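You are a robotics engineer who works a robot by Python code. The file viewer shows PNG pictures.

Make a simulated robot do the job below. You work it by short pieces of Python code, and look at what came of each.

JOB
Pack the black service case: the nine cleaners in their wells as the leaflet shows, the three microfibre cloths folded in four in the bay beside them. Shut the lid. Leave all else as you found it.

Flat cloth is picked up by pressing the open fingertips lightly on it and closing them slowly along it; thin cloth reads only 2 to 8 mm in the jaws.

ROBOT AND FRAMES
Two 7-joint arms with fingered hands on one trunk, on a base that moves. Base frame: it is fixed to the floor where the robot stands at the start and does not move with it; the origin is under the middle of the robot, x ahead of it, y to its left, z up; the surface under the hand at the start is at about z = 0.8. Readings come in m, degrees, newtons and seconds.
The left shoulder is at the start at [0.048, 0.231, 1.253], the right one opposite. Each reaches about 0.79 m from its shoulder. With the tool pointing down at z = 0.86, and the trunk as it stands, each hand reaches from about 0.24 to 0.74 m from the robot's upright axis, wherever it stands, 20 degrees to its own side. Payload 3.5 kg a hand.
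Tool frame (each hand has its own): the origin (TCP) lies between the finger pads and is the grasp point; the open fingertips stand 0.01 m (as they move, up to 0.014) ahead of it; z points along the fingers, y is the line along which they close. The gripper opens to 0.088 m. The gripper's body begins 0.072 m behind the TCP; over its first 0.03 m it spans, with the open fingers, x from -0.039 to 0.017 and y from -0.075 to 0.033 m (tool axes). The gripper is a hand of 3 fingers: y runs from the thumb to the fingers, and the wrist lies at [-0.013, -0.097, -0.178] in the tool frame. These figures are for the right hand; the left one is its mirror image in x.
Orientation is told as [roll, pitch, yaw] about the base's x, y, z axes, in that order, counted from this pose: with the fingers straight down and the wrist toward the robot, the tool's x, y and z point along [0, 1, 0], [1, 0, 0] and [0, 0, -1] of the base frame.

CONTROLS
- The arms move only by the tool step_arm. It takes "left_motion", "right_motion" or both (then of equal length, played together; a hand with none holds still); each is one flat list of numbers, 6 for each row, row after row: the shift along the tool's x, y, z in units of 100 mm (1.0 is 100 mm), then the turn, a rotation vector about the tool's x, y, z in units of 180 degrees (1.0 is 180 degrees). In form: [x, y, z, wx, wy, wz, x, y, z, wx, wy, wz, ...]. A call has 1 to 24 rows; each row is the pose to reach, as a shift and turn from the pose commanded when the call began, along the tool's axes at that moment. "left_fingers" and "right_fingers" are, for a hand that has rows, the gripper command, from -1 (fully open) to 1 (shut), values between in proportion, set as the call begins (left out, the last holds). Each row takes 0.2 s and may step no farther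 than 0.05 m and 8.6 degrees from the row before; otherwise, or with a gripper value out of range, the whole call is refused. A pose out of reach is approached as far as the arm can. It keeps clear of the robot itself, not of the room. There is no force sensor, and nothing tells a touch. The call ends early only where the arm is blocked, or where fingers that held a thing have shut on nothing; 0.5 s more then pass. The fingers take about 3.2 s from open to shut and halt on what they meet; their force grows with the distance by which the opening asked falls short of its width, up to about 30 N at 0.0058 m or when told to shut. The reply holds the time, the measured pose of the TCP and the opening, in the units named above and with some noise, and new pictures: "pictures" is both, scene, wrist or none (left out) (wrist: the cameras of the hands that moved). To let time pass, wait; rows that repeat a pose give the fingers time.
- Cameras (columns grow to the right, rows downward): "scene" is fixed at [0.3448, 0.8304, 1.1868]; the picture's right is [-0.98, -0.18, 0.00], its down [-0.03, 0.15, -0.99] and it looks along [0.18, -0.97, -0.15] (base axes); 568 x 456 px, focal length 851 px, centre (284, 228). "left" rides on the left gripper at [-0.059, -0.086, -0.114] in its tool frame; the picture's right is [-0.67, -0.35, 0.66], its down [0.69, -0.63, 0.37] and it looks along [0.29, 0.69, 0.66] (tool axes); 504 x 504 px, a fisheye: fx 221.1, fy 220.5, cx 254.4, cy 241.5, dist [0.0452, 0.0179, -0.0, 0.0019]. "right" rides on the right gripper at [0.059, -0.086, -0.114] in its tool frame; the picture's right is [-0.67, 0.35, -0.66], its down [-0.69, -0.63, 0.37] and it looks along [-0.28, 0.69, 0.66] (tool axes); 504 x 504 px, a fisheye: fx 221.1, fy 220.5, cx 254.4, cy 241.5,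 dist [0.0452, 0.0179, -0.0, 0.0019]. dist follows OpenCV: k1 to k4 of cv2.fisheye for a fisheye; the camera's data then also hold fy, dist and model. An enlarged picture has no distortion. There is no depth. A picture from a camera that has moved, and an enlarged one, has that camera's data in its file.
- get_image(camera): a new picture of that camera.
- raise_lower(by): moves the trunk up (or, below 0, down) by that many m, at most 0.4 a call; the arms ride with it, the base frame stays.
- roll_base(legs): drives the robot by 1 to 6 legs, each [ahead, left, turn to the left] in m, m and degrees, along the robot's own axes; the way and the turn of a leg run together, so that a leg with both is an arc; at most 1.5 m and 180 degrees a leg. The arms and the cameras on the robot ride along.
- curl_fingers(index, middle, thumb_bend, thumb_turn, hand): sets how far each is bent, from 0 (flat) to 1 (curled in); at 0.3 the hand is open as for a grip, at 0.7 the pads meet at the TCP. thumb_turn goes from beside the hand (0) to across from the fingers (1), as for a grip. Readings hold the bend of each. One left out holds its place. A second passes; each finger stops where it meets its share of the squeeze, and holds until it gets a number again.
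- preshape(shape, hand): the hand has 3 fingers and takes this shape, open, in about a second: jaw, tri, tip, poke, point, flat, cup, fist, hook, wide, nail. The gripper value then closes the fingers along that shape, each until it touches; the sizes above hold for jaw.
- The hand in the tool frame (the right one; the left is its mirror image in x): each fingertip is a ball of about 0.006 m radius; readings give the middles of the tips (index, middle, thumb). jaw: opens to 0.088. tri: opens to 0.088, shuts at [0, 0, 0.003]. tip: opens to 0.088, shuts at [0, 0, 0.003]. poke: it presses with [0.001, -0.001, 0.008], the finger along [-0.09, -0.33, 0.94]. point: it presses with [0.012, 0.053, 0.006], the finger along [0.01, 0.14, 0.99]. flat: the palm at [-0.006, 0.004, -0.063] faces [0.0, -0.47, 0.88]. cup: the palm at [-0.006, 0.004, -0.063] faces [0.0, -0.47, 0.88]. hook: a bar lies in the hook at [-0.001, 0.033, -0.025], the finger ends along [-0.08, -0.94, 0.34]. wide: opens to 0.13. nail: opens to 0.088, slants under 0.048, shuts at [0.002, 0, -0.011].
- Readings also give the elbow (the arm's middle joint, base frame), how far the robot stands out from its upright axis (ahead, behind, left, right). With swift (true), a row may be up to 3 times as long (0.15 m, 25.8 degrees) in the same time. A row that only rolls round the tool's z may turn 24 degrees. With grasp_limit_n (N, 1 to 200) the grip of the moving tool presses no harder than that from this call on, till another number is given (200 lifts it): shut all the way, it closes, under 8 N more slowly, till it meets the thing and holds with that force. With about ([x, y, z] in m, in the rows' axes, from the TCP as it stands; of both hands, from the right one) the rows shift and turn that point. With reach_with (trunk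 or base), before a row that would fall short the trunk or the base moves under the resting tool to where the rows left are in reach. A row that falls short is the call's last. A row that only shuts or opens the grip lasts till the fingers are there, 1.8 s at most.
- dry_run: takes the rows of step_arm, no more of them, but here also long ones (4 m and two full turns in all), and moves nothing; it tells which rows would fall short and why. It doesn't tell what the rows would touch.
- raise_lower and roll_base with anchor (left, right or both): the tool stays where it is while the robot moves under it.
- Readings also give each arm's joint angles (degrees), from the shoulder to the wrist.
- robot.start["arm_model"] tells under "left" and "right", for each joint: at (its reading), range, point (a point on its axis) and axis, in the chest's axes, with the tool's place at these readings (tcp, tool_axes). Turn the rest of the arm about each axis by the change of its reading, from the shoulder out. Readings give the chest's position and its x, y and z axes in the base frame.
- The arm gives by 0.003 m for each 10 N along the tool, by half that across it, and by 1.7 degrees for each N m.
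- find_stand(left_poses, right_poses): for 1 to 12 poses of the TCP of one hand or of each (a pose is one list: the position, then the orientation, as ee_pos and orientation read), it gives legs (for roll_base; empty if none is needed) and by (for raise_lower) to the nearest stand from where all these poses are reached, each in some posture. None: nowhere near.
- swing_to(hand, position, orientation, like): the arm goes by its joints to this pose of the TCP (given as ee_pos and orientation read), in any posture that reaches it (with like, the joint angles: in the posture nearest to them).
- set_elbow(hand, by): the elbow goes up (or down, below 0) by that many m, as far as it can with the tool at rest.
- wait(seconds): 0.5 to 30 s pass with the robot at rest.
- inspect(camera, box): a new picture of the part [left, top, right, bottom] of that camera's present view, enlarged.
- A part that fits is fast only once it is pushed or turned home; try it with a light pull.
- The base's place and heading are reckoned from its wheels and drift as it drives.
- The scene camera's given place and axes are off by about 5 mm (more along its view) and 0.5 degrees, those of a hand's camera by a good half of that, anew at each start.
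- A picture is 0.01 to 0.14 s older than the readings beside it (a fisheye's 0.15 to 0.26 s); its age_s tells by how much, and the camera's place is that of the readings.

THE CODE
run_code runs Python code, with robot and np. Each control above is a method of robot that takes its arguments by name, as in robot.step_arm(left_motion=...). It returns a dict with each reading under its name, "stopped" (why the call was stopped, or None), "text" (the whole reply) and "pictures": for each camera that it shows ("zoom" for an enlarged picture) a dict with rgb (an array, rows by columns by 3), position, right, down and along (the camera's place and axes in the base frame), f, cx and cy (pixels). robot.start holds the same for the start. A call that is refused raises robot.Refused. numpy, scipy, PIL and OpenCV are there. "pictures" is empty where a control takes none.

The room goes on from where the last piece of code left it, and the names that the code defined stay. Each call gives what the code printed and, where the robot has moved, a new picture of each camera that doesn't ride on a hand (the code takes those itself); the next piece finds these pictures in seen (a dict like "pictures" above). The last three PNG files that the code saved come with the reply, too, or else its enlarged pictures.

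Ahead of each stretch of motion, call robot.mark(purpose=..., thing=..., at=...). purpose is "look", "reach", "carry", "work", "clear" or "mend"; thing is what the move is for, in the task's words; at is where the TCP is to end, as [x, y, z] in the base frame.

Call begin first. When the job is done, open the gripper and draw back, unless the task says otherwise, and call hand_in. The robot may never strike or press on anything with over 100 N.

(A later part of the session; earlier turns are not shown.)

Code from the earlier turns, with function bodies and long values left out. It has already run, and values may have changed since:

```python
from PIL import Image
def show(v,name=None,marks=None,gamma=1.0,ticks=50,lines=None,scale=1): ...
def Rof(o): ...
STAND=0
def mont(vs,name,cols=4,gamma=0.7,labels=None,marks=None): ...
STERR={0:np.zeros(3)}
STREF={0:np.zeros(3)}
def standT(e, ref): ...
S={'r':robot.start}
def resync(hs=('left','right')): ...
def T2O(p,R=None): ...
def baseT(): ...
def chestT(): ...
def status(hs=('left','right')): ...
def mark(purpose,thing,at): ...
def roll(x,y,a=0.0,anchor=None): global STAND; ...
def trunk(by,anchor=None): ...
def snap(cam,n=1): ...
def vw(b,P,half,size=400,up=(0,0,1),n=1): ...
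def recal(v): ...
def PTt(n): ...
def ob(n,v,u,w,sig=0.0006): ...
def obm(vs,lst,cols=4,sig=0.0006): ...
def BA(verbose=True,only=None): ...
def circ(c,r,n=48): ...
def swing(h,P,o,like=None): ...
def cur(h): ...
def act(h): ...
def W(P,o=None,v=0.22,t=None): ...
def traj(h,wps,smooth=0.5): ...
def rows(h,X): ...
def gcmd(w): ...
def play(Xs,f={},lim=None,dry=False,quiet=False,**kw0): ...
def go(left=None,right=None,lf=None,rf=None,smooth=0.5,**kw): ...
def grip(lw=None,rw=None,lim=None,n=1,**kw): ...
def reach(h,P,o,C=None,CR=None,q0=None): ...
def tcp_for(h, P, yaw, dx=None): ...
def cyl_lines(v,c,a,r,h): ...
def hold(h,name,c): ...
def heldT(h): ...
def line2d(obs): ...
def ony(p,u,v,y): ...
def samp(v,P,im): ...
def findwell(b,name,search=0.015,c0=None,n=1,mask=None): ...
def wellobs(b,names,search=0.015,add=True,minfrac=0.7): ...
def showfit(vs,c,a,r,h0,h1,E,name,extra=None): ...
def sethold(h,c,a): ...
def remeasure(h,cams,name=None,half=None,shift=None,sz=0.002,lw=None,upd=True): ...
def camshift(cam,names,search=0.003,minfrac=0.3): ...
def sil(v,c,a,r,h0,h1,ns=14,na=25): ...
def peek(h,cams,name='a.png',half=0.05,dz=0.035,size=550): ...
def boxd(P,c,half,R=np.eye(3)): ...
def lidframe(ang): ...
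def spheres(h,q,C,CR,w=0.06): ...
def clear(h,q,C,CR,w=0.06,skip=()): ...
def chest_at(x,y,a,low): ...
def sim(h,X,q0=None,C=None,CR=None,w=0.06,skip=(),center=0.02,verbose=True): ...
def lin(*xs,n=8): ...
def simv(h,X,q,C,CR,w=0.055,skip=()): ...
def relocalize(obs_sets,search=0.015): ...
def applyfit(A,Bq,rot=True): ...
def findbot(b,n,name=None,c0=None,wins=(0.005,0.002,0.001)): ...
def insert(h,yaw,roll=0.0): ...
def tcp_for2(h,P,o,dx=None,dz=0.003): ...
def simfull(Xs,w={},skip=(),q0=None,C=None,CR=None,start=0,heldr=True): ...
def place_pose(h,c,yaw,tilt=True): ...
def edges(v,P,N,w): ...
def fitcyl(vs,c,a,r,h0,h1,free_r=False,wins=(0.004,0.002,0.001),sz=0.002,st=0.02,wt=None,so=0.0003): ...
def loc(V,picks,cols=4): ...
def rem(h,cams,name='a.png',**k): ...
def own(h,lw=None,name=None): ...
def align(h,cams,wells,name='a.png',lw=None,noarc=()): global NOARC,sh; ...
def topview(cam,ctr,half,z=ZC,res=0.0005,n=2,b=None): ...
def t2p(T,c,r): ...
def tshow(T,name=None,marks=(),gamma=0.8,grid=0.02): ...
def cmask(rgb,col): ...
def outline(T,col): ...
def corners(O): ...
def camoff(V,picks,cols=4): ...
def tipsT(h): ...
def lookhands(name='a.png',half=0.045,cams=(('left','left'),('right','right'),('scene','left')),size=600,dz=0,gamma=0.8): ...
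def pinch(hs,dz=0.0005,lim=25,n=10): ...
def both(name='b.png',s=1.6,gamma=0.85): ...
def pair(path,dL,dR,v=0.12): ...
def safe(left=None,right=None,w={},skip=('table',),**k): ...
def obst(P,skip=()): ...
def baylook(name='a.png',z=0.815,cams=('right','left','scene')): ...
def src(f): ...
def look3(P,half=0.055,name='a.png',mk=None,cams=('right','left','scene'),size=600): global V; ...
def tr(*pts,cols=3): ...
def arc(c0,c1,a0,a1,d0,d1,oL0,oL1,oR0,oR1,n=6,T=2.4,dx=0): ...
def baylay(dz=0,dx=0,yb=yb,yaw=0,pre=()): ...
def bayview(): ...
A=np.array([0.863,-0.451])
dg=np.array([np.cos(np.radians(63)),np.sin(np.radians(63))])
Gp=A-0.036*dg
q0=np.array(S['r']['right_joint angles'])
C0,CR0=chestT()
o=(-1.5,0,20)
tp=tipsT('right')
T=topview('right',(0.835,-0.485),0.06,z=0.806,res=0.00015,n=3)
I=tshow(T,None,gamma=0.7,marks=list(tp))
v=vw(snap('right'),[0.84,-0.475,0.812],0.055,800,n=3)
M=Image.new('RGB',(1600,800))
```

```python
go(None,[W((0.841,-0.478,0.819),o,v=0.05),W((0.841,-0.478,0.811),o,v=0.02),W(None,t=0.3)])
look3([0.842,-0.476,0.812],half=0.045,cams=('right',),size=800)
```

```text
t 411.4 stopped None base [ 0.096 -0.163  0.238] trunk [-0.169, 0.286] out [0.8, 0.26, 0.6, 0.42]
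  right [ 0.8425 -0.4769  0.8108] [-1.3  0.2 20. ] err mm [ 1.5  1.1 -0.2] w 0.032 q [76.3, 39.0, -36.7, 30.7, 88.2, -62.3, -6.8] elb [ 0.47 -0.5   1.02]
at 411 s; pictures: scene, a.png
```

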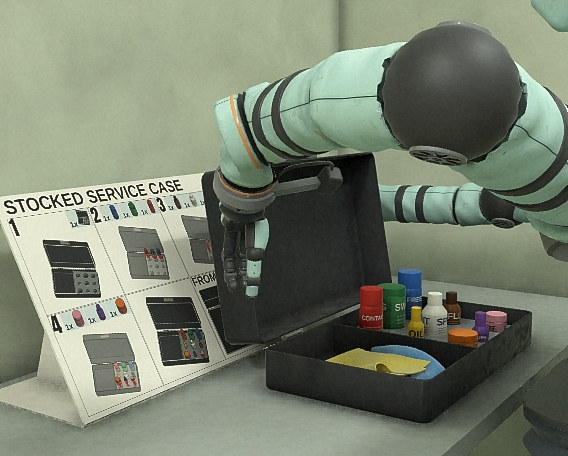

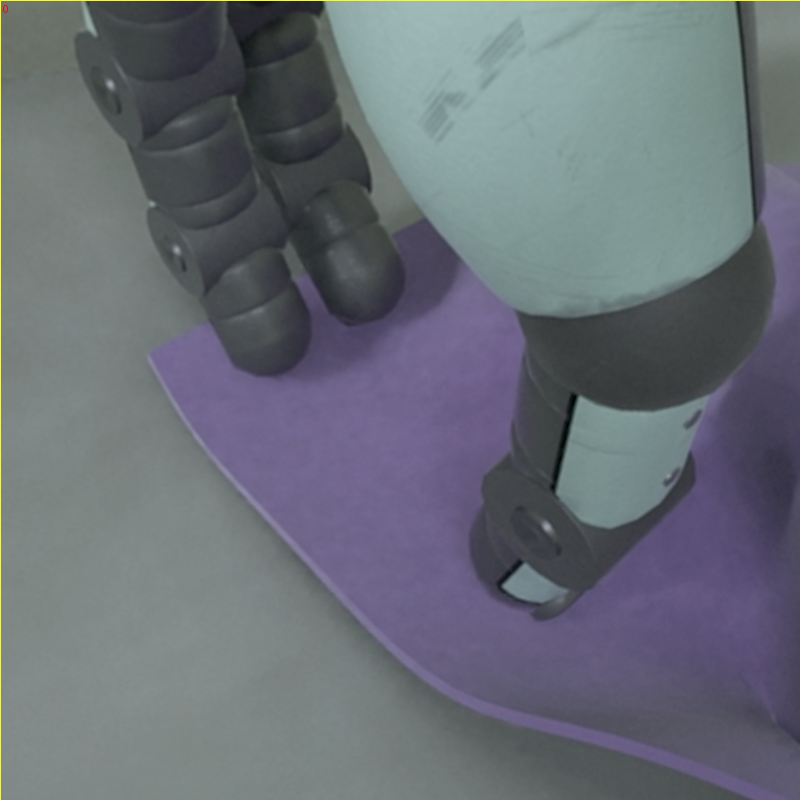

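```python
mark('carry','purple microfibre cloth',(0.76,-0.52,1.03))
pinch(['right'])
look3([0.842,-0.476,0.812],half=0.045,cams=('right',),size=800)
wr=[W((0.835,-0.485,0.86),o,v=0.08),W((0.80,-0.51,0.96),(0,-5,20),v=0.14),W((0.75,-0.53,1.08),(0,-20,20),v=0.16),W(None,t=0.3)]
q=safe(None,wr)
for low in (0.05,0.0):
    C,CR=chest_at(0.096,-0.163,0.238,low);dz=0.13-low
    for oo in ([0,-30,20],[0,-45,20],[0,-45,35],[0,-60,25]):
        print(low,oo,end=' ');sim('right',lin([0.75,-0.53,1.08+dz,0,-20,20],[0.68,-0.52,1.24,*oo],[0.58,-0.46,1.27,*oo]),q0=q['right'],C=C,CR=CR,w=0.01,skip=('table',))
```

```text
t 415.4 stopped None base [ 0.096 -0.163  0.238] trunk [-0.169, 0.286] out [0.78, 0.26, 0.6, 0.42]
  right [ 0.8423 -0.4767  0.8121] [-1.5  0.2 20. ] err mm [1.3 1.3 0.6] w 0.0 q [76.2, 39.2, -36.8, 31.1, 88.1, -62.4, -6.4] elb [ 0.47 -0.5   1.02]
[[[0.0059, 0.0003, 0.003], [-0.0089, 0.0029, 0.0056], [-0.0012, -0.0047, 0.0042]]]
15 rows err 0.0001 margin 29 [(0.052, 'r', 'lid', 'cam', 0), (0.069, 'r', 'wallR', 'elbow', 12), (0.07, 'r', 'brown', 'elbow', 0), (0.077, 'r', 'wallB', 'fing', 0), (0.085, 'r', 'pink', 'elbow', 0)] {'right': [66.0, 75.0, -21.0, 82.0, 103.0, -72.0, 18.0]}
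0.05 [0, -30, 20] right q [ 45. 101.  -3. 117. 106. -59.  43.] err 0.0001 margin 27 elbow [ 0.21 -0.69  1.25] [(0.027, 'wallR', 'elbow', [0.59, -0.47, 1.27]), (0.153, 'lid', 'fing', [0.75, -0.53, 1.16]), (0.193, 'wallB', 'fing', [0.75, -0.53, 1.16])]
0.05 [0, -45, 20] right q [ 20.  90.  21. 124.  85. -49.  47.] err 0.0001 margin 20 elbow [ 0.21 -0.7   1.19] [(0.016, 'wallR', 'elbow', [0.58, -0.46, 1.27]), (0.153, 'lid', 'fing', [0.75, -0.53, 1.16]), (0.193, 'wallB', 'fing', [0.75, -0.53, 1.16])]
0.05 [0, -45, 35] right q [ 24.  85.  19. 115. 114. -48.  13.] err 0.0001 margin 29 elbow [ 0.22 -0.7   1.17] [(0.018, 'wallR', 'elbow', [0.58, -0.46, 1.27]), (0.153, 'lid', 'fing', [0.75, -0.53, 1.16]), (0.193, 'wallB', 'fing', [0.75, -0.53, 1.16])]
0.05 [0, -60, 25] right q [ 17.  74.  24. 127.  75. -38.  36.] err 0.0001 margin 17 elbow [ 0.21 -0.69  1.1 ] [(0.025, 'wallR', 'elbow', [0.59, -0.47, 1.27]), (0.153, 'lid', 'fing', [0.75, -0.53, 1.16]), (0.193, 'wallB', 'fing', [0.75, -0.53, 1.16])]
0.0 [0, -30, 20] right q [ 36.  95.  -6. 120.  95. -54.  44.] err 0.0 margin 24 elbow [ 0.2  -0.69  1.28] [(0.023, 'wallR', 'elbow', [0.58, -0.46, 1.27]), (0.181, 'lid', 'fing', [0.75, -0.53, 1.21]), (0.193, 'wallB', 'fing', [0.75, -0.53, 1.21])]
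0.0 [0, -45, 20] right q [ 18.  83.  12. 126.  74. -46.  47.] err 0.0 margin 18 elbow [ 0.19 -0.7   1.21] [(0.017, 'wallR', 'elbow', [0.58, -0.46, 1.27]), (0.179, 'lid', 'thumb', [0.65, -0.5, 1.25]), (0.193, 'wallB', 'fing', [0.75, -0.53, 1.21])]
0.0 [0, -45, 35] right q [ 19.  81.  12. 116. 108. -41.   7.] err 0.0 margin 28 elbow [ 0.2  -0.69  1.19] [(0.02, 'wallR', 'elbow', [0.58, -0.46, 1.27]), (0.18, 'lid', 'thumb', [0.65, -0.5, 1.25]), (0.193, 'wallB', 'fing', [0.75, -0.53, 1.21])]
0.0 [0, -60, 25] right q [ 13.  65.  17. 126.  69. -35.  28.] err 0.0001 margin 18 elbow [ 0.2  -0.67  1.11] [(0.038, 'wallR', 'elbow', [0.64, -0.49, 1.25]), (0.177, 'lid', 'thumb', [0.65, -0.5, 1.25]), (0.193, 'wallB', 'fing', [0.75, -0.53, 1.21])]
at 415 s; pictures: scene, a.png
```

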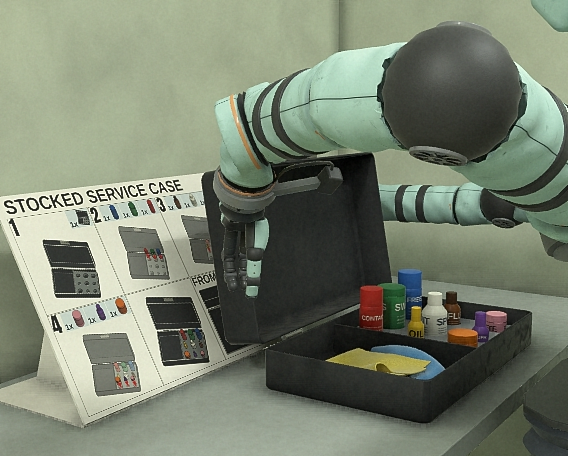

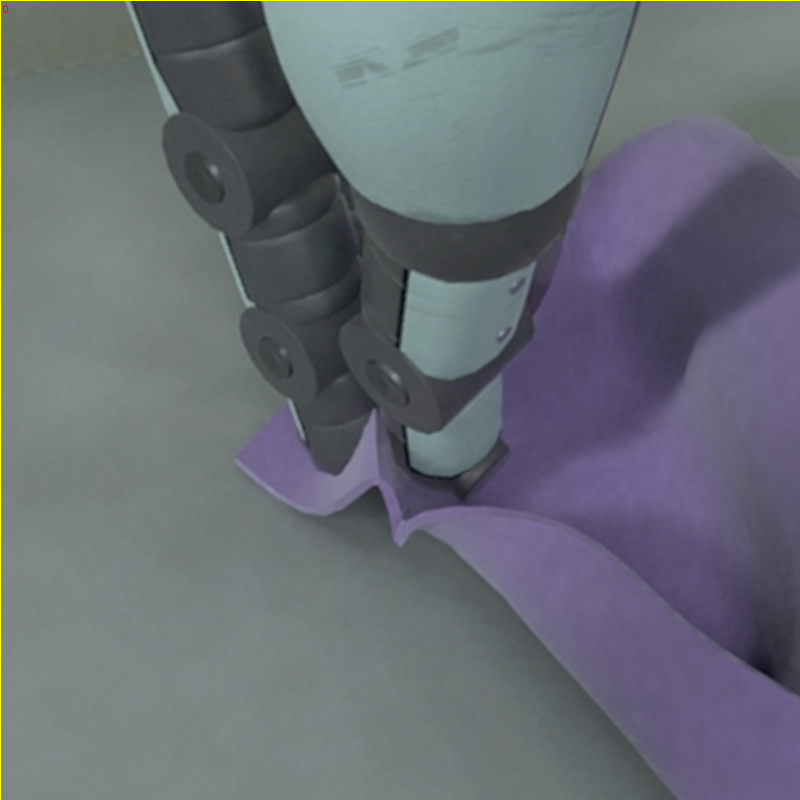

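```python
go(None,wr)
both('b.png')
print(clear('left',np.array(S['r']['left_joint angles']),*chest_at(0.096,-0.163,0.238,0.05),0.04,('table',))[:2])
```

```text
t 419.1 stopped None base [ 0.096 -0.163  0.238] trunk [-0.169, 0.286] out [0.68, 0.26, 0.6, 0.56]
  right [ 0.7517 -0.5286  1.078 ] [  0.  -19.7  20.2] err mm [ 1.7  1.4 -2. ] w 0.0 q [66.5, 75.2, -22.1, 82.3, 103.4, -71.6, 18.4] elb [ 0.36 -0.65  1.09]
[(0.168, 'lid', 'fing'), (0.27, 'case', 'fing')]
at 419 s; pictures: scene, b.png
```

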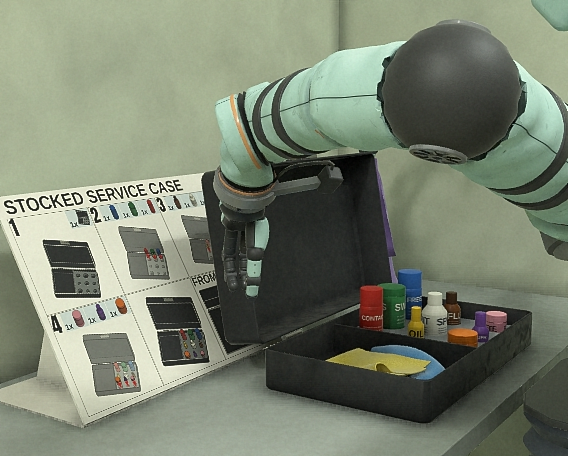

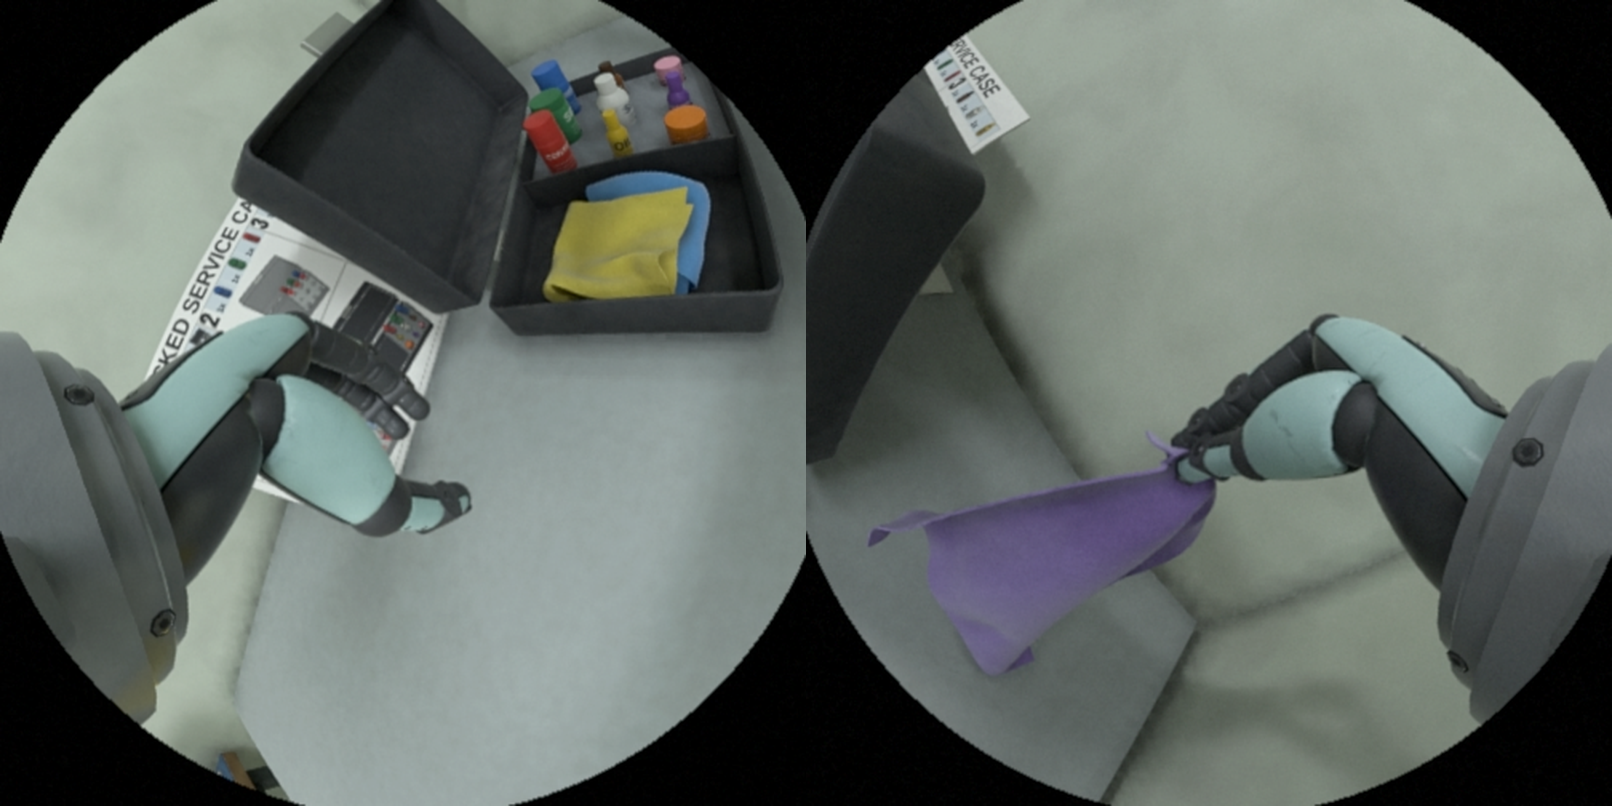

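```python
mark('carry','purple microfibre cloth',(0.52,0.14,1.17))
trunk(0.08);status()
wr=[W((0.71,-0.52,1.23),(0,-25,20),v=0.14),W((0.645,-0.48,1.27),(0,-25,20),v=0.14),W(None,t=0.3)]
q=safe(None,wr)
```

```text
t 421.1 stopped None base [ 0.096 -0.163  0.238] trunk [-0.249, 0.206] out [0.69, 0.26, 0.6, 0.54]
  left [0.5392 0.1578 1.0577] [  0.    0.1 -39.8] err mm [0. 0. 0.] w 0.0335 q [50.5, 100.7, -38.1, 117.6, 123.2, -60.1, 9.1] elb [0.22 0.37 1.24]
  right [ 0.7531 -0.5285  1.1563] [ -0.2 -19.7  20.3] err mm [0. 0. 0.] w 0.0 q [65.9, 67.1, -23.9, 73.4, 100.5, -72.5, 13.6] elb [ 0.36 -0.63  1.17]
10 rows err 0.0002 margin 45 [(0.051, 'r', 'wallR', 'elbow', 7), (0.154, 'r', 'lid', 'fing', 0), (0.18, 'r', 'wallB', 'fing', 0), (0.228, 'r', 'brown', 'elbow', 0), (0.235, 'r', 'blue', 'thumb', 0)] {'right': [66.0, 84.0, -19.0, 99.0, 108.0, -77.0, 37.0]}
at 421 s; pictures: scene
```

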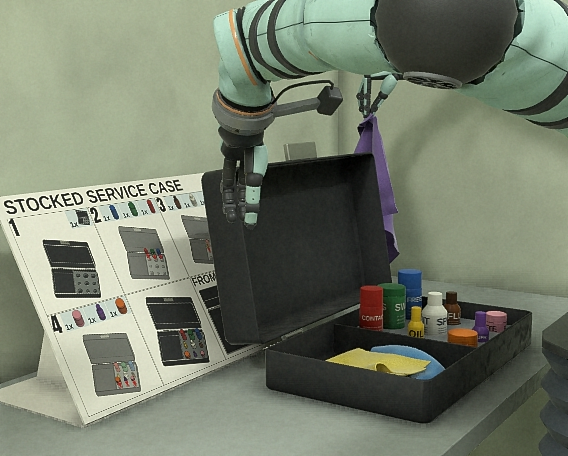

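```python
go(None,wr)
P=act('right')[:3]
V=[vw(snap('scene'),P-[0,0,0.18],0.22,700,n=1),vw(snap('right'),P-[0,0,0.18],0.2,700,n=1)];mont(V,'a.png',cols=2,marks=[np.array([P-[0,0,z] for z in (0,0.1,0.2,0.3,0.36)])]*2)
```

```text
t 426.4 stopped None base [ 0.096 -0.163  0.238] trunk [-0.249, 0.206] out [0.58, 0.26, 0.6, 0.58]
  right [ 0.6443 -0.4809  1.2716] [  0.3 -25.   19.8] err mm [-0.7 -0.9  1.6] w 0.0 q [67.1, 84.3, -19.1, 99.4, 108.2, -77.4, 37.4] elb [ 0.29 -0.67  1.22]
at 427 s; pictures: scene, a.png
```

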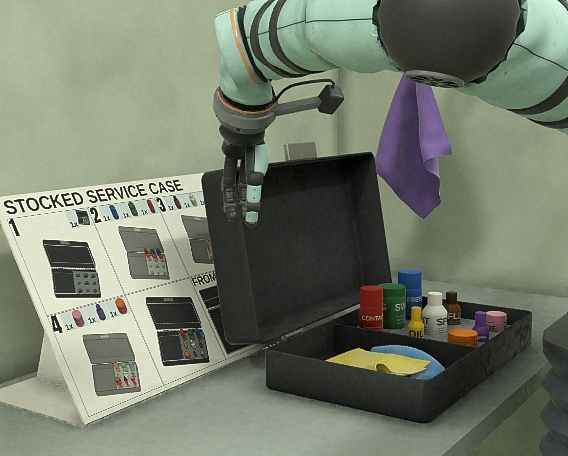

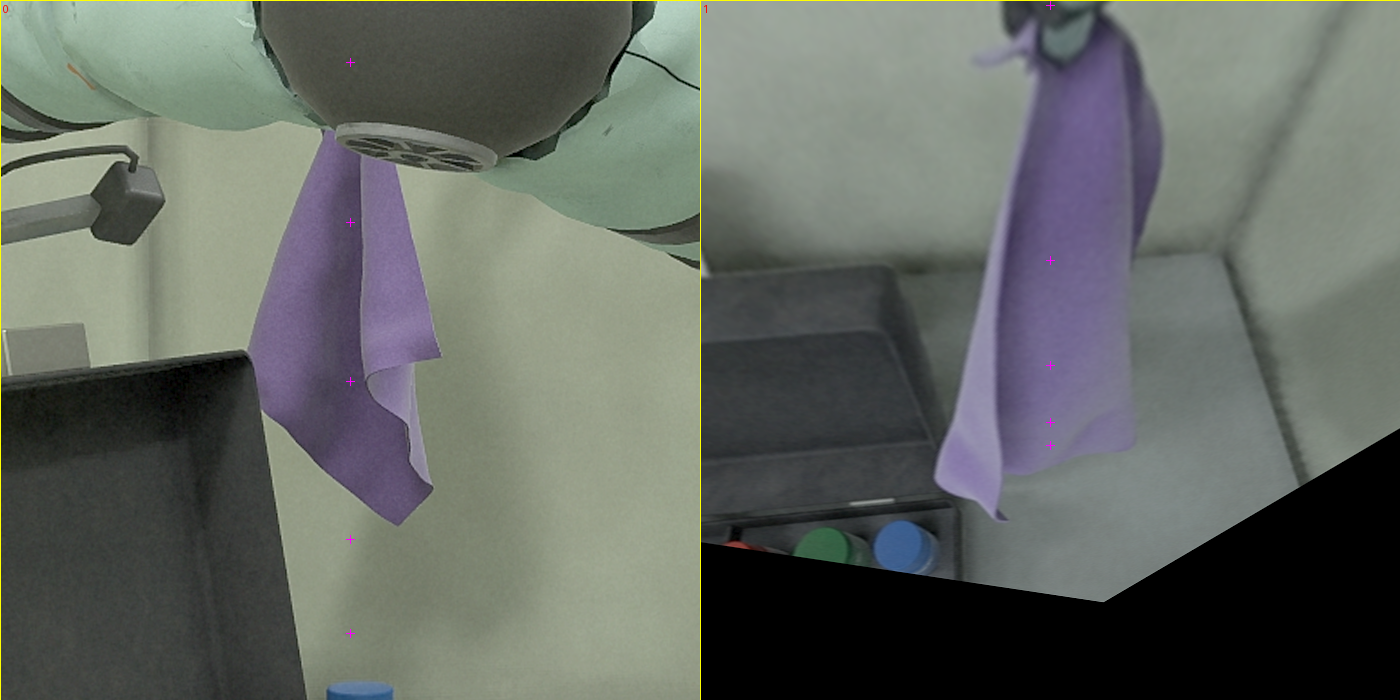

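```python
def rolls(pts):
    global STAND
    b=baseT().copy();legs=[]
    for x,y,a in pts:
        th=np.radians(a-b[2]);c,s=np.cos(np.radians(b[2])),np.sin(np.radians(b[2]))
        d=np.array([[c,s],[-s,c]])@np.array([x-b[0],y-b[1]])
        if abs(th)>1e-4: d=np.linalg.solve(np.array([[np.sin(th),np.cos(th)-1],[1-np.cos(th),np.sin(th)]])/th,d)
        legs.append([float(d[0]),float(d[1]),float(np.degrees(th))]);b=np.array([x,y,a])
    r=robot.roll_base(legs=legs);S['r']=r
    ref=np.array([*r['robot x, y, heading'][:2],0.]);Rz,t=standT(STERR[STAND],STREF[STAND])
    n=max(STERR)+1;STREF[n]=ref;STERR[n]=np.array([*(Rz@ref+t-ref)[:2],STERR[STAND][2]]);STAND=n
    resync();return r
r=rolls([(-0.025,-0.125,0),(-0.01,0.19,0)]);status()
bl=snap('left');br=snap('right')
V=[vw(bl,PTt('h1'),0.03,400,n=2),vw(bl,PTt('ltl'),0.04,400,n=2),vw(bl,PTt('lbl'),0.03,400,n=2),vw(br,PTt('ltl'),0.04,400,n=2),vw(br,PTt('h1'),0.03,400,n=2),vw(br,PTt('lbl'),0.03,400,n=2)]
mont(V,'a.png',marks=[PTt('h1'),PTt('ltl'),PTt('lbl'),PTt('ltl'),PTt('h1'),PTt('lbl')]);both('b.png')
```

```text
t 433.8 stopped None base [-0.015  0.197  0.038] trunk [-0.249, 0.206] out [0.57, 0.26, 0.6, 0.57]
  left [0.4301 0.5139 1.0589] [  0.    0.  -40.1] err mm [0. 0. 0.] w 0.0335 q [50.5, 100.9, -38.1, 117.6, 123.5, -60.0, 8.9] elb [0.11 0.72 1.24]
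  right [ 0.5321 -0.1249  1.2719] [  0.3 -25.   19.6] err mm [0. 0. 0.] w 0.0 q [67.0, 84.4, -19.0, 99.6, 108.3, -77.3, 37.4] elb [ 0.18 -0.31  1.22]
at 436 s; pictures: scene, a.png, b.png
```

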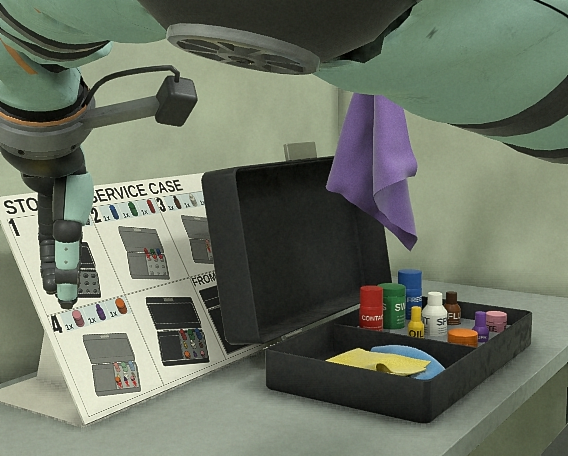

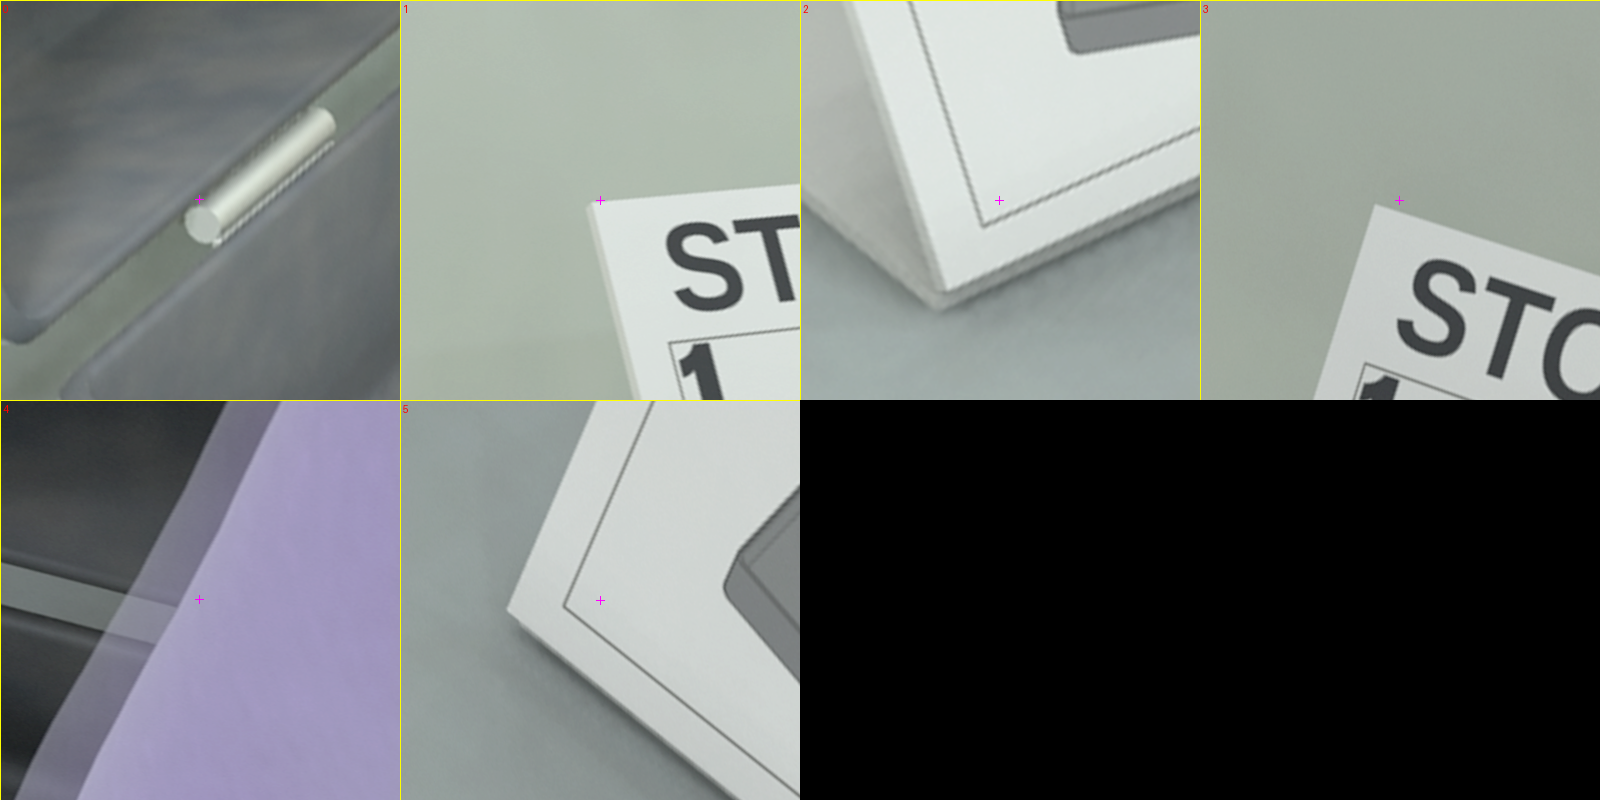

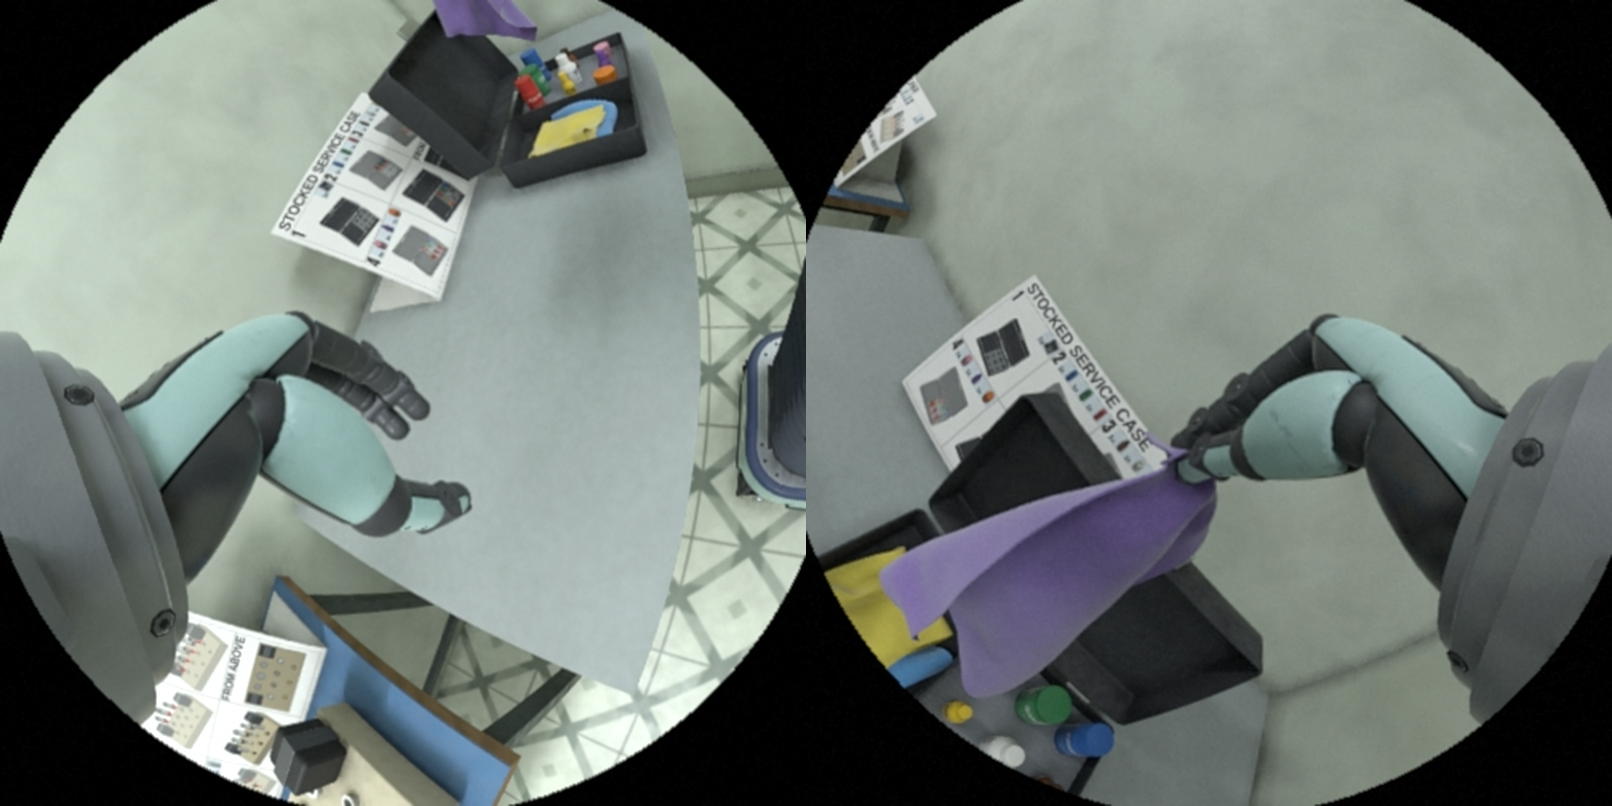

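```python
loc(V,[('h1',203,225),('ltl',593,202),('lbl',985,226),('ltl',1375,205),('lbl',564,606)])
wr=[W((0.51,0.03,1.25),(0,-22,45),v=0.16),W((0.49,0.19,1.19),(0,-15,85),v=0.16),W(None,t=0.8)]
q=safe(None,wr)
for oL in ([-50,0,-25],[-45,0,-45]):
    q2=simfull({'left':lin(cur('left'),[0.52,0.36,1.03,*oL],[0.50,0.27,0.99,*oL])},q0=q,skip=('table',))
for yl,yr_ in ((-65,85),(-75,75)):
  q3=simfull({'left':lin([0.50,0.27,0.99,-45,0,-45],[0.595,0.40,1.08,0,0,yl],[0.595,0.44,1.06,0,0,yl],[0.595,0.27,0.92,0,0,yl],[0.595,0.42,0.82,0,0,yl]),
   'right':lin([0.49,0.19,1.19,0,-15,85],[0.385,0.40,1.08,0,0,yr_],[0.385,0.44,1.06,0,0,yr_],[0.385,0.27,0.92,0,0,yr_],[0.385,0.42,0.82,0,0,yr_])},q0=q2,skip=('table',))
```

```text
stand corr [ 0.3 -8.3] 0.23 resid mm [1.6 0.5 1.1 0.9 1.7] [-0.012  0.19   0.268]
17 rows err 0.0 margin 34 [(0.179, 'r', 'lid', 'fing', 0), (0.199, 'r', 'red', 'elbow', 11), (0.207, 'r', 'blue', 'elbow', 8), (0.21, 'r', 'green', 'elbow', 11), (0.211, 'r', 'white', 'elbow', 11)] {'right': [84.0, 40.0, -34.0, 86.0, 130.0, -91.0, 5.0]}
16 rows err 0.0 margin 26 [(0.136, 'arms', 'cam', 'fing', 15), (0.235, 'l', 'leaflet', 'fing', 15), (0.266, 'l', 'lid', 'fing', 15), (0.272, 'l', 'case', 'fing', 15), (0.38, 'l', 'wallB', 'knuck', 7)] {'left': [59.0, 58.0, -53.0, 98.0, 119.0, -44.0, 36.0]}
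16 rows err 0.0 margin 12 [(0.134, 'arms', 'cam', 'fing', 15), (0.234, 'l', 'leaflet', 'fing', 15), (0.26, 'l', 'lid', 'fing', 15), (0.265, 'l', 'case', 'fing', 15), (0.37, 'l', 'wallB', 'wrist', 7)] {'left': [64.0, 50.0, -51.0, 83.0, 138.0, -69.0, 18.0]}
32 rows err 0.0001 margin 20 [(0.051, 'arms', 'cam', 'fing', 4), (0.11, 'r', 'orange', 'elbow', 27), (0.114, 'r', 'case', 'elbow', 29), (0.118, 'r', 'yellow', 'elbow', 23), (0.119, 'r', 'purple', 'elbow', 23)] {'left': [58.0, 42.0, -47.0, 54.0, 115.0, -69.0, -40.0], 'right': [68.0, -3.0, -68.0, 64.0, 78.0, -60.0, 5.0]}
32 rows err 0.0001 margin 22 [(0.058, 'arms', 'cam', 'fing', 4), (0.118, 'r', 'case', 'elbow', 30), (0.119, 'r', 'yellow', 'elbow', 23), (0.12, 'r', 'orange', 'elbow', 27), (0.127, 'r', 'purple', 'elbow', 25)] {'left': [61.0, 38.0, -45.0, 44.0, 121.0, -79.0, -51.0], 'right': [70.0, -1.0, -72.0, 68.0, 70.0, -58.0, 23.0]}
at 436 s; pictures: none, as the robot has not moved
```

```python
mark('carry','purple microfibre cloth',(0.49,0.19,1.19))
wl=[W((0.47,0.50,1.05),(-25,0,-35),v=0.1,t=2.0)]
safe(wl,wr);go(wl,wr,lf=0.045)
P=act('right')[:3]
look3(P-[0,0,0.16],half=0.2,cams=('left','scene','right'))
```

```text
17 rows err 0.0002 margin 20 [(0.179, 'r', 'lid', 'fing', 0), (0.199, 'r', 'red', 'elbow', 11), (0.207, 'r', 'blue', 'elbow', 8), (0.21, 'r', 'green', 'elbow', 11), (0.211, 'r', 'white', 'elbow', 11)] {'left': [54.0, 87.0, -41.0, 96.0, 144.0, -72.0, 9.0], 'right': [84.0, 40.0, -34.0, 86.0, 130.0, -91.0, 5.0]}
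t 440.5 stopped None base [-0.012  0.19   0.268] trunk [-0.249, 0.206] out [0.55, 0.26, 0.58, 0.41]
  left [0.4703 0.5004 1.0499] [-25.    0.  -34.8] err mm [ 0.3  0.4 -0.1] w 0.0429 q [53.0, 87.3, -40.4, 96.3, 144.7, -72.1, 8.8] elb [0.16 0.71 1.19]
  right [0.4906 0.1897 1.1897] [ -0.1 -15.   84.9] err mm [ 0.6 -0.3 -0.3] w 0.0 q [85.0, 40.5, -35.2, 86.8, 129.9, -90.1, 5.4] elb [ 0.34 -0.14  1.18]
at 442 s; pictures: scene, a.png
```

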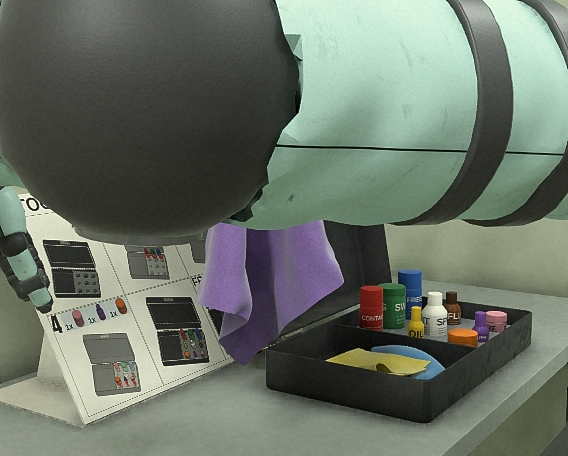

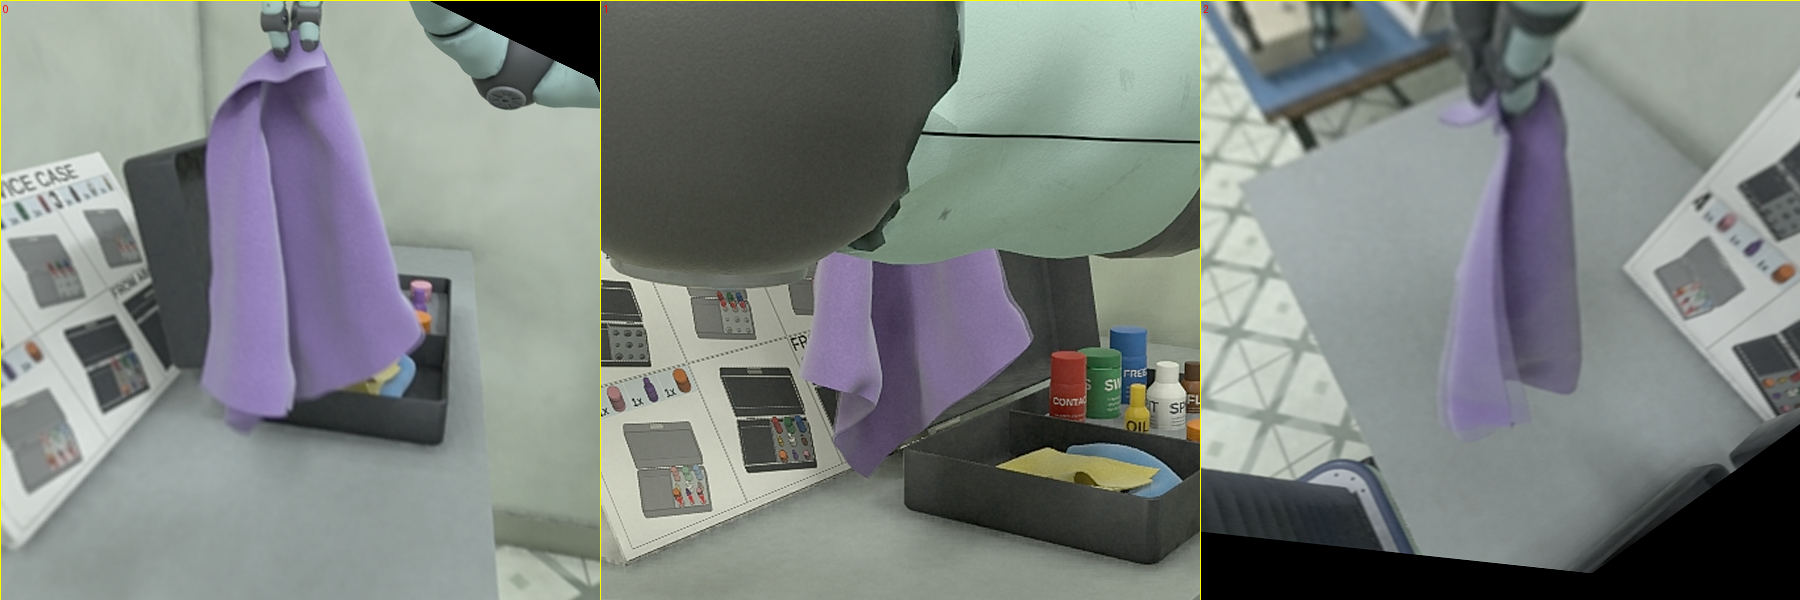

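```python
bl=snap('left');bs=snap('scene');br=snap('right')
V=[vw(bl,P+[0.02,0,-0.06],0.08,600,n=1),vw(bl,P+[0.04,0.02,-0.23],0.08,600,n=1),vw(bs,P+[0.04,0.02,-0.23],0.08,600,n=1),
   vw(bl,P+[0.03,0.02,-0.15],0.08,600,n=1),vw(bl,P+[-0.05,-0.03,-0.2],0.08,600,n=1),vw(br,P+[-0.04,-0.02,-0.2],0.08,600,n=1)]
mont(V,'a.png',cols=3)
```

```text
at 445 s; pictures: a.png
```

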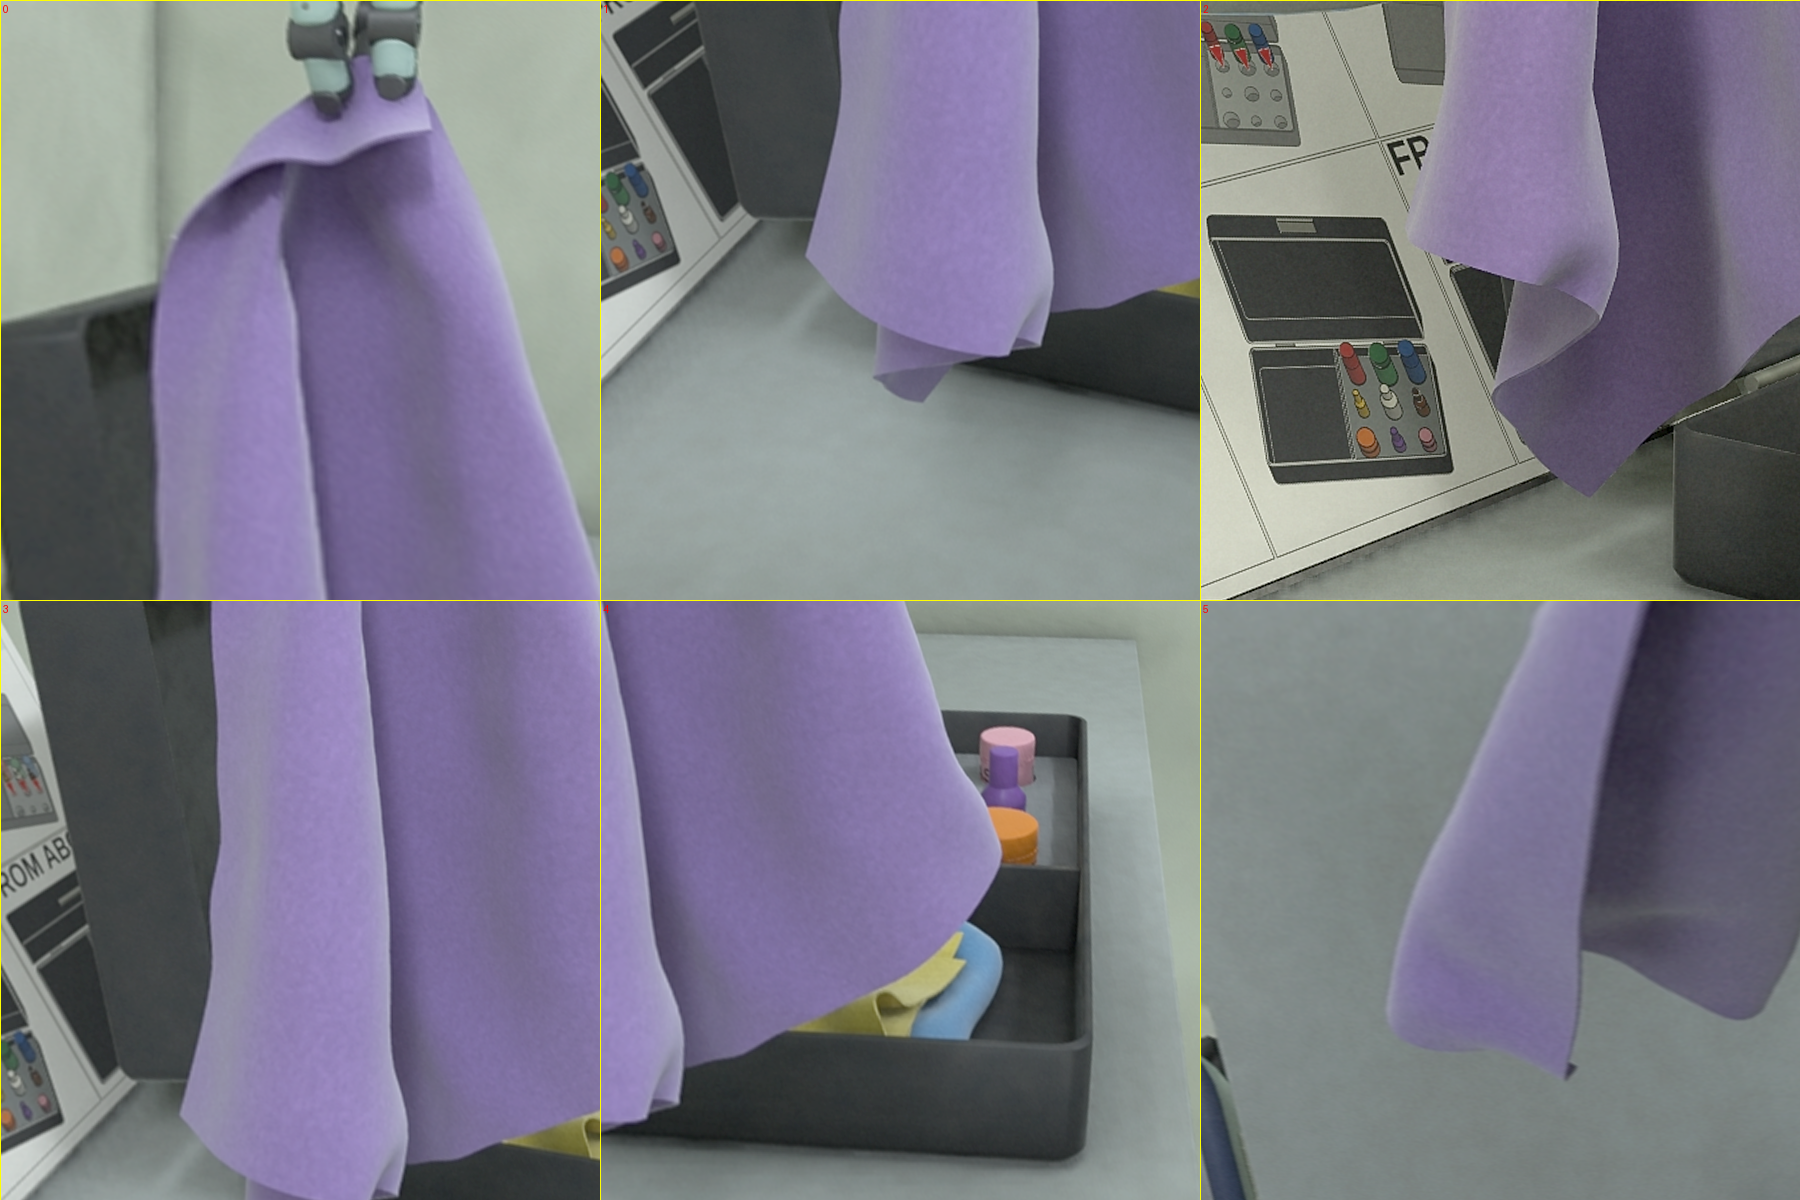

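```python
B,r=tr((806,256),(1408,240));print(B.round(4),r,np.linalg.norm(B-P))
B2,r=tr((1008,356),(1575,295));print('pleat',B2.round(4),r)
B3,r=tr((922,401),(1590,496));print('bottom',B3.round(4),r)
B4,r=tr((900,326),(1490,275));print('bottom edge',B4.round(4),r)
B5,r=tr((840,100),(1447,90));print('side edge',B5.round(4),r)
for yr_ in (95,105,115):
    print(yr_,end=' ');sim('right',lin(cur('right'),[0.47,0.20,1.19,0,-15,yr_]),w=0.01,skip=('table',))
for oL in ([-30,0,-50],[-30,0,-65],[-30,0,-80],[-40,-15,-55],[-40,-15,-70],[-45,-25,-65],[-20,0,-80]):
    print(oL,Rof(oL)[:,2].round(2),Rof(oL)[:,1].round(2),end=' ');sim('left',lin(cur('left'),[0.56,0.32,1.04,*oL],[0.52,0.24,0.99,*oL]),skip=('table',))
```

```text
[0.5519 0.2222 0.9754] [0.0, 0.0] 0.22527458822586297
pleat [0.4899 0.2357 0.9704] [0.0038, 0.0038]
bottom [0.5452 0.15   0.8859] [0.0009, 0.0009]
bottom edge [0.5188 0.2335 0.971 ] [0.0035, 0.0035]
side edge [0.546  0.2121 1.0156] [0.0005, 0.0005]
95 right q [ 85.  38. -35.  84. 138. -95.  -1.] err 0.0001 margin 26 elbow [ 0.35 -0.13  1.18] [(0.2, 'red', 'elbow', [0.48, 0.2, 1.19]), (0.211, 'green', 'elbow', [0.48, 0.2, 1.19]), (0.212, 'white', 'elbow', [0.48, 0.2, 1.19])]
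105 right q [  87.   35.  -35.   76.  147. -104.   -8.] err 0.0 margin 17 elbow [ 0.35 -0.11  1.18] [(0.201, 'red', 'elbow', [0.49, 0.19, 1.19]), (0.212, 'green', 'elbow', [0.49, 0.19, 1.19]), (0.213, 'white', 'elbow', [0.49, 0.19, 1.19])]
115 right q [  90.   31.  -36.   68.  157. -114.  -14.] err 0.0 margin 7 elbow [ 0.36 -0.09  1.19] [(0.201, 'red', 'elbow', [0.49, 0.19, 1.19]), (0.212, 'green', 'elbow', [0.49, 0.19, 1.19]), (0.213, 'white', 'elbow', [0.49, 0.19, 1.19])]
[-30, 0, -50] [-0.38 -0.32 -0.87] [ 0.64 -0.77  0.  ] left q [ 72.  45. -55.  81. 126. -70.  19.] err 0.0 margin 20 elbow [0.32 0.57 1.12] [(0.21, 'lid', 'fing', [0.52, 0.24, 0.99]), (0.214, 'leaflet', 'fing', [0.54, 0.29, 1.02]), (0.231, 'case', 'fing', [0.52, 0.24, 0.99])]
[-30, 0, -65] [-0.45 -0.21 -0.87] [ 0.42 -0.91 -0.  ] left q [ 75.  39. -54.  68. 139. -85.   6.] err 0.0001 margin 13 elbow [0.33 0.53 1.12] [(0.204, 'lid', 'fing', [0.52, 0.24, 0.99]), (0.219, 'leaflet', 'fing', [0.55, 0.3, 1.03]), (0.227, 'case', 'fing', [0.52, 0.24, 0.99])]
[-30, 0, -80] [-0.49 -0.09 -0.87] [ 0.17 -0.98  0.  ] left q [  80.   31.  -55.   53.  150. -103.   -4.] err 0.0002 margin 1 elbow [0.35 0.49 1.13] [(0.201, 'lid', 'fing', [0.52, 0.24, 0.99]), (0.22, 'leaflet', 'flange', [0.52, 0.24, 0.99]), (0.225, 'case', 'fing', [0.52, 0.24, 0.99])]
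[-40, -15, -55] [-0.41 -0.53 -0.74] [ 0.55 -0.79  0.26] left q [ 63.  42. -47.  74. 142. -70.  -4.] err 0.0001 margin 9 elbow [0.3  0.57 1.08] [(0.216, 'lid', 'fing', [0.52, 0.24, 0.99]), (0.221, 'leaflet', 'fing', [0.54, 0.29, 1.02]), (0.236, 'case', 'fing', [0.52, 0.24, 0.99])]
[-40, -15, -70] [-0.54 -0.41 -0.74] [ 0.33 -0.91  0.26] left q [ 68.  31. -40.  56. 150. -98.  -6.] err 0.0001 margin 0 elbow [0.33 0.51 1.07] [(0.211, 'lid', 'fing', [0.52, 0.24, 0.99]), (0.218, 'leaflet', 'palm', [0.52, 0.24, 0.99]), (0.232, 'case', 'fing', [0.52, 0.24, 0.99])]
[-45, -25, -65] [-0.51 -0.57 -0.64] [ 0.38 -0.82  0.42] left q [ 61.  29. -30.  57. 150. -96.  -9.] err 0.0001 margin 0 elbow [0.31 0.51 1.04] [(0.217, 'leaflet', 'palm', [0.52, 0.24, 0.99]), (0.219, 'lid', 'fing', [0.52, 0.24, 0.99]), (0.238, 'case', 'fing', [0.52, 0.24, 0.99])]
[-20, 0, -80] [-0.34 -0.06 -0.94] [ 0.17 -0.98  0.  ] left q [ 77.  36. -53.  65. 138. -94.  -6.] err 0.0001 margin 13 elbow [0.34 0.51 1.12] [(0.203, 'lid', 'fing', [0.52, 0.24, 0.99]), (0.225, 'case', 'fing', [0.52, 0.24, 0.99]), (0.232, 'leaflet', 'fing', [0.55, 0.31, 1.03])]
at 445 s; pictures: none, as the robot has not moved
```

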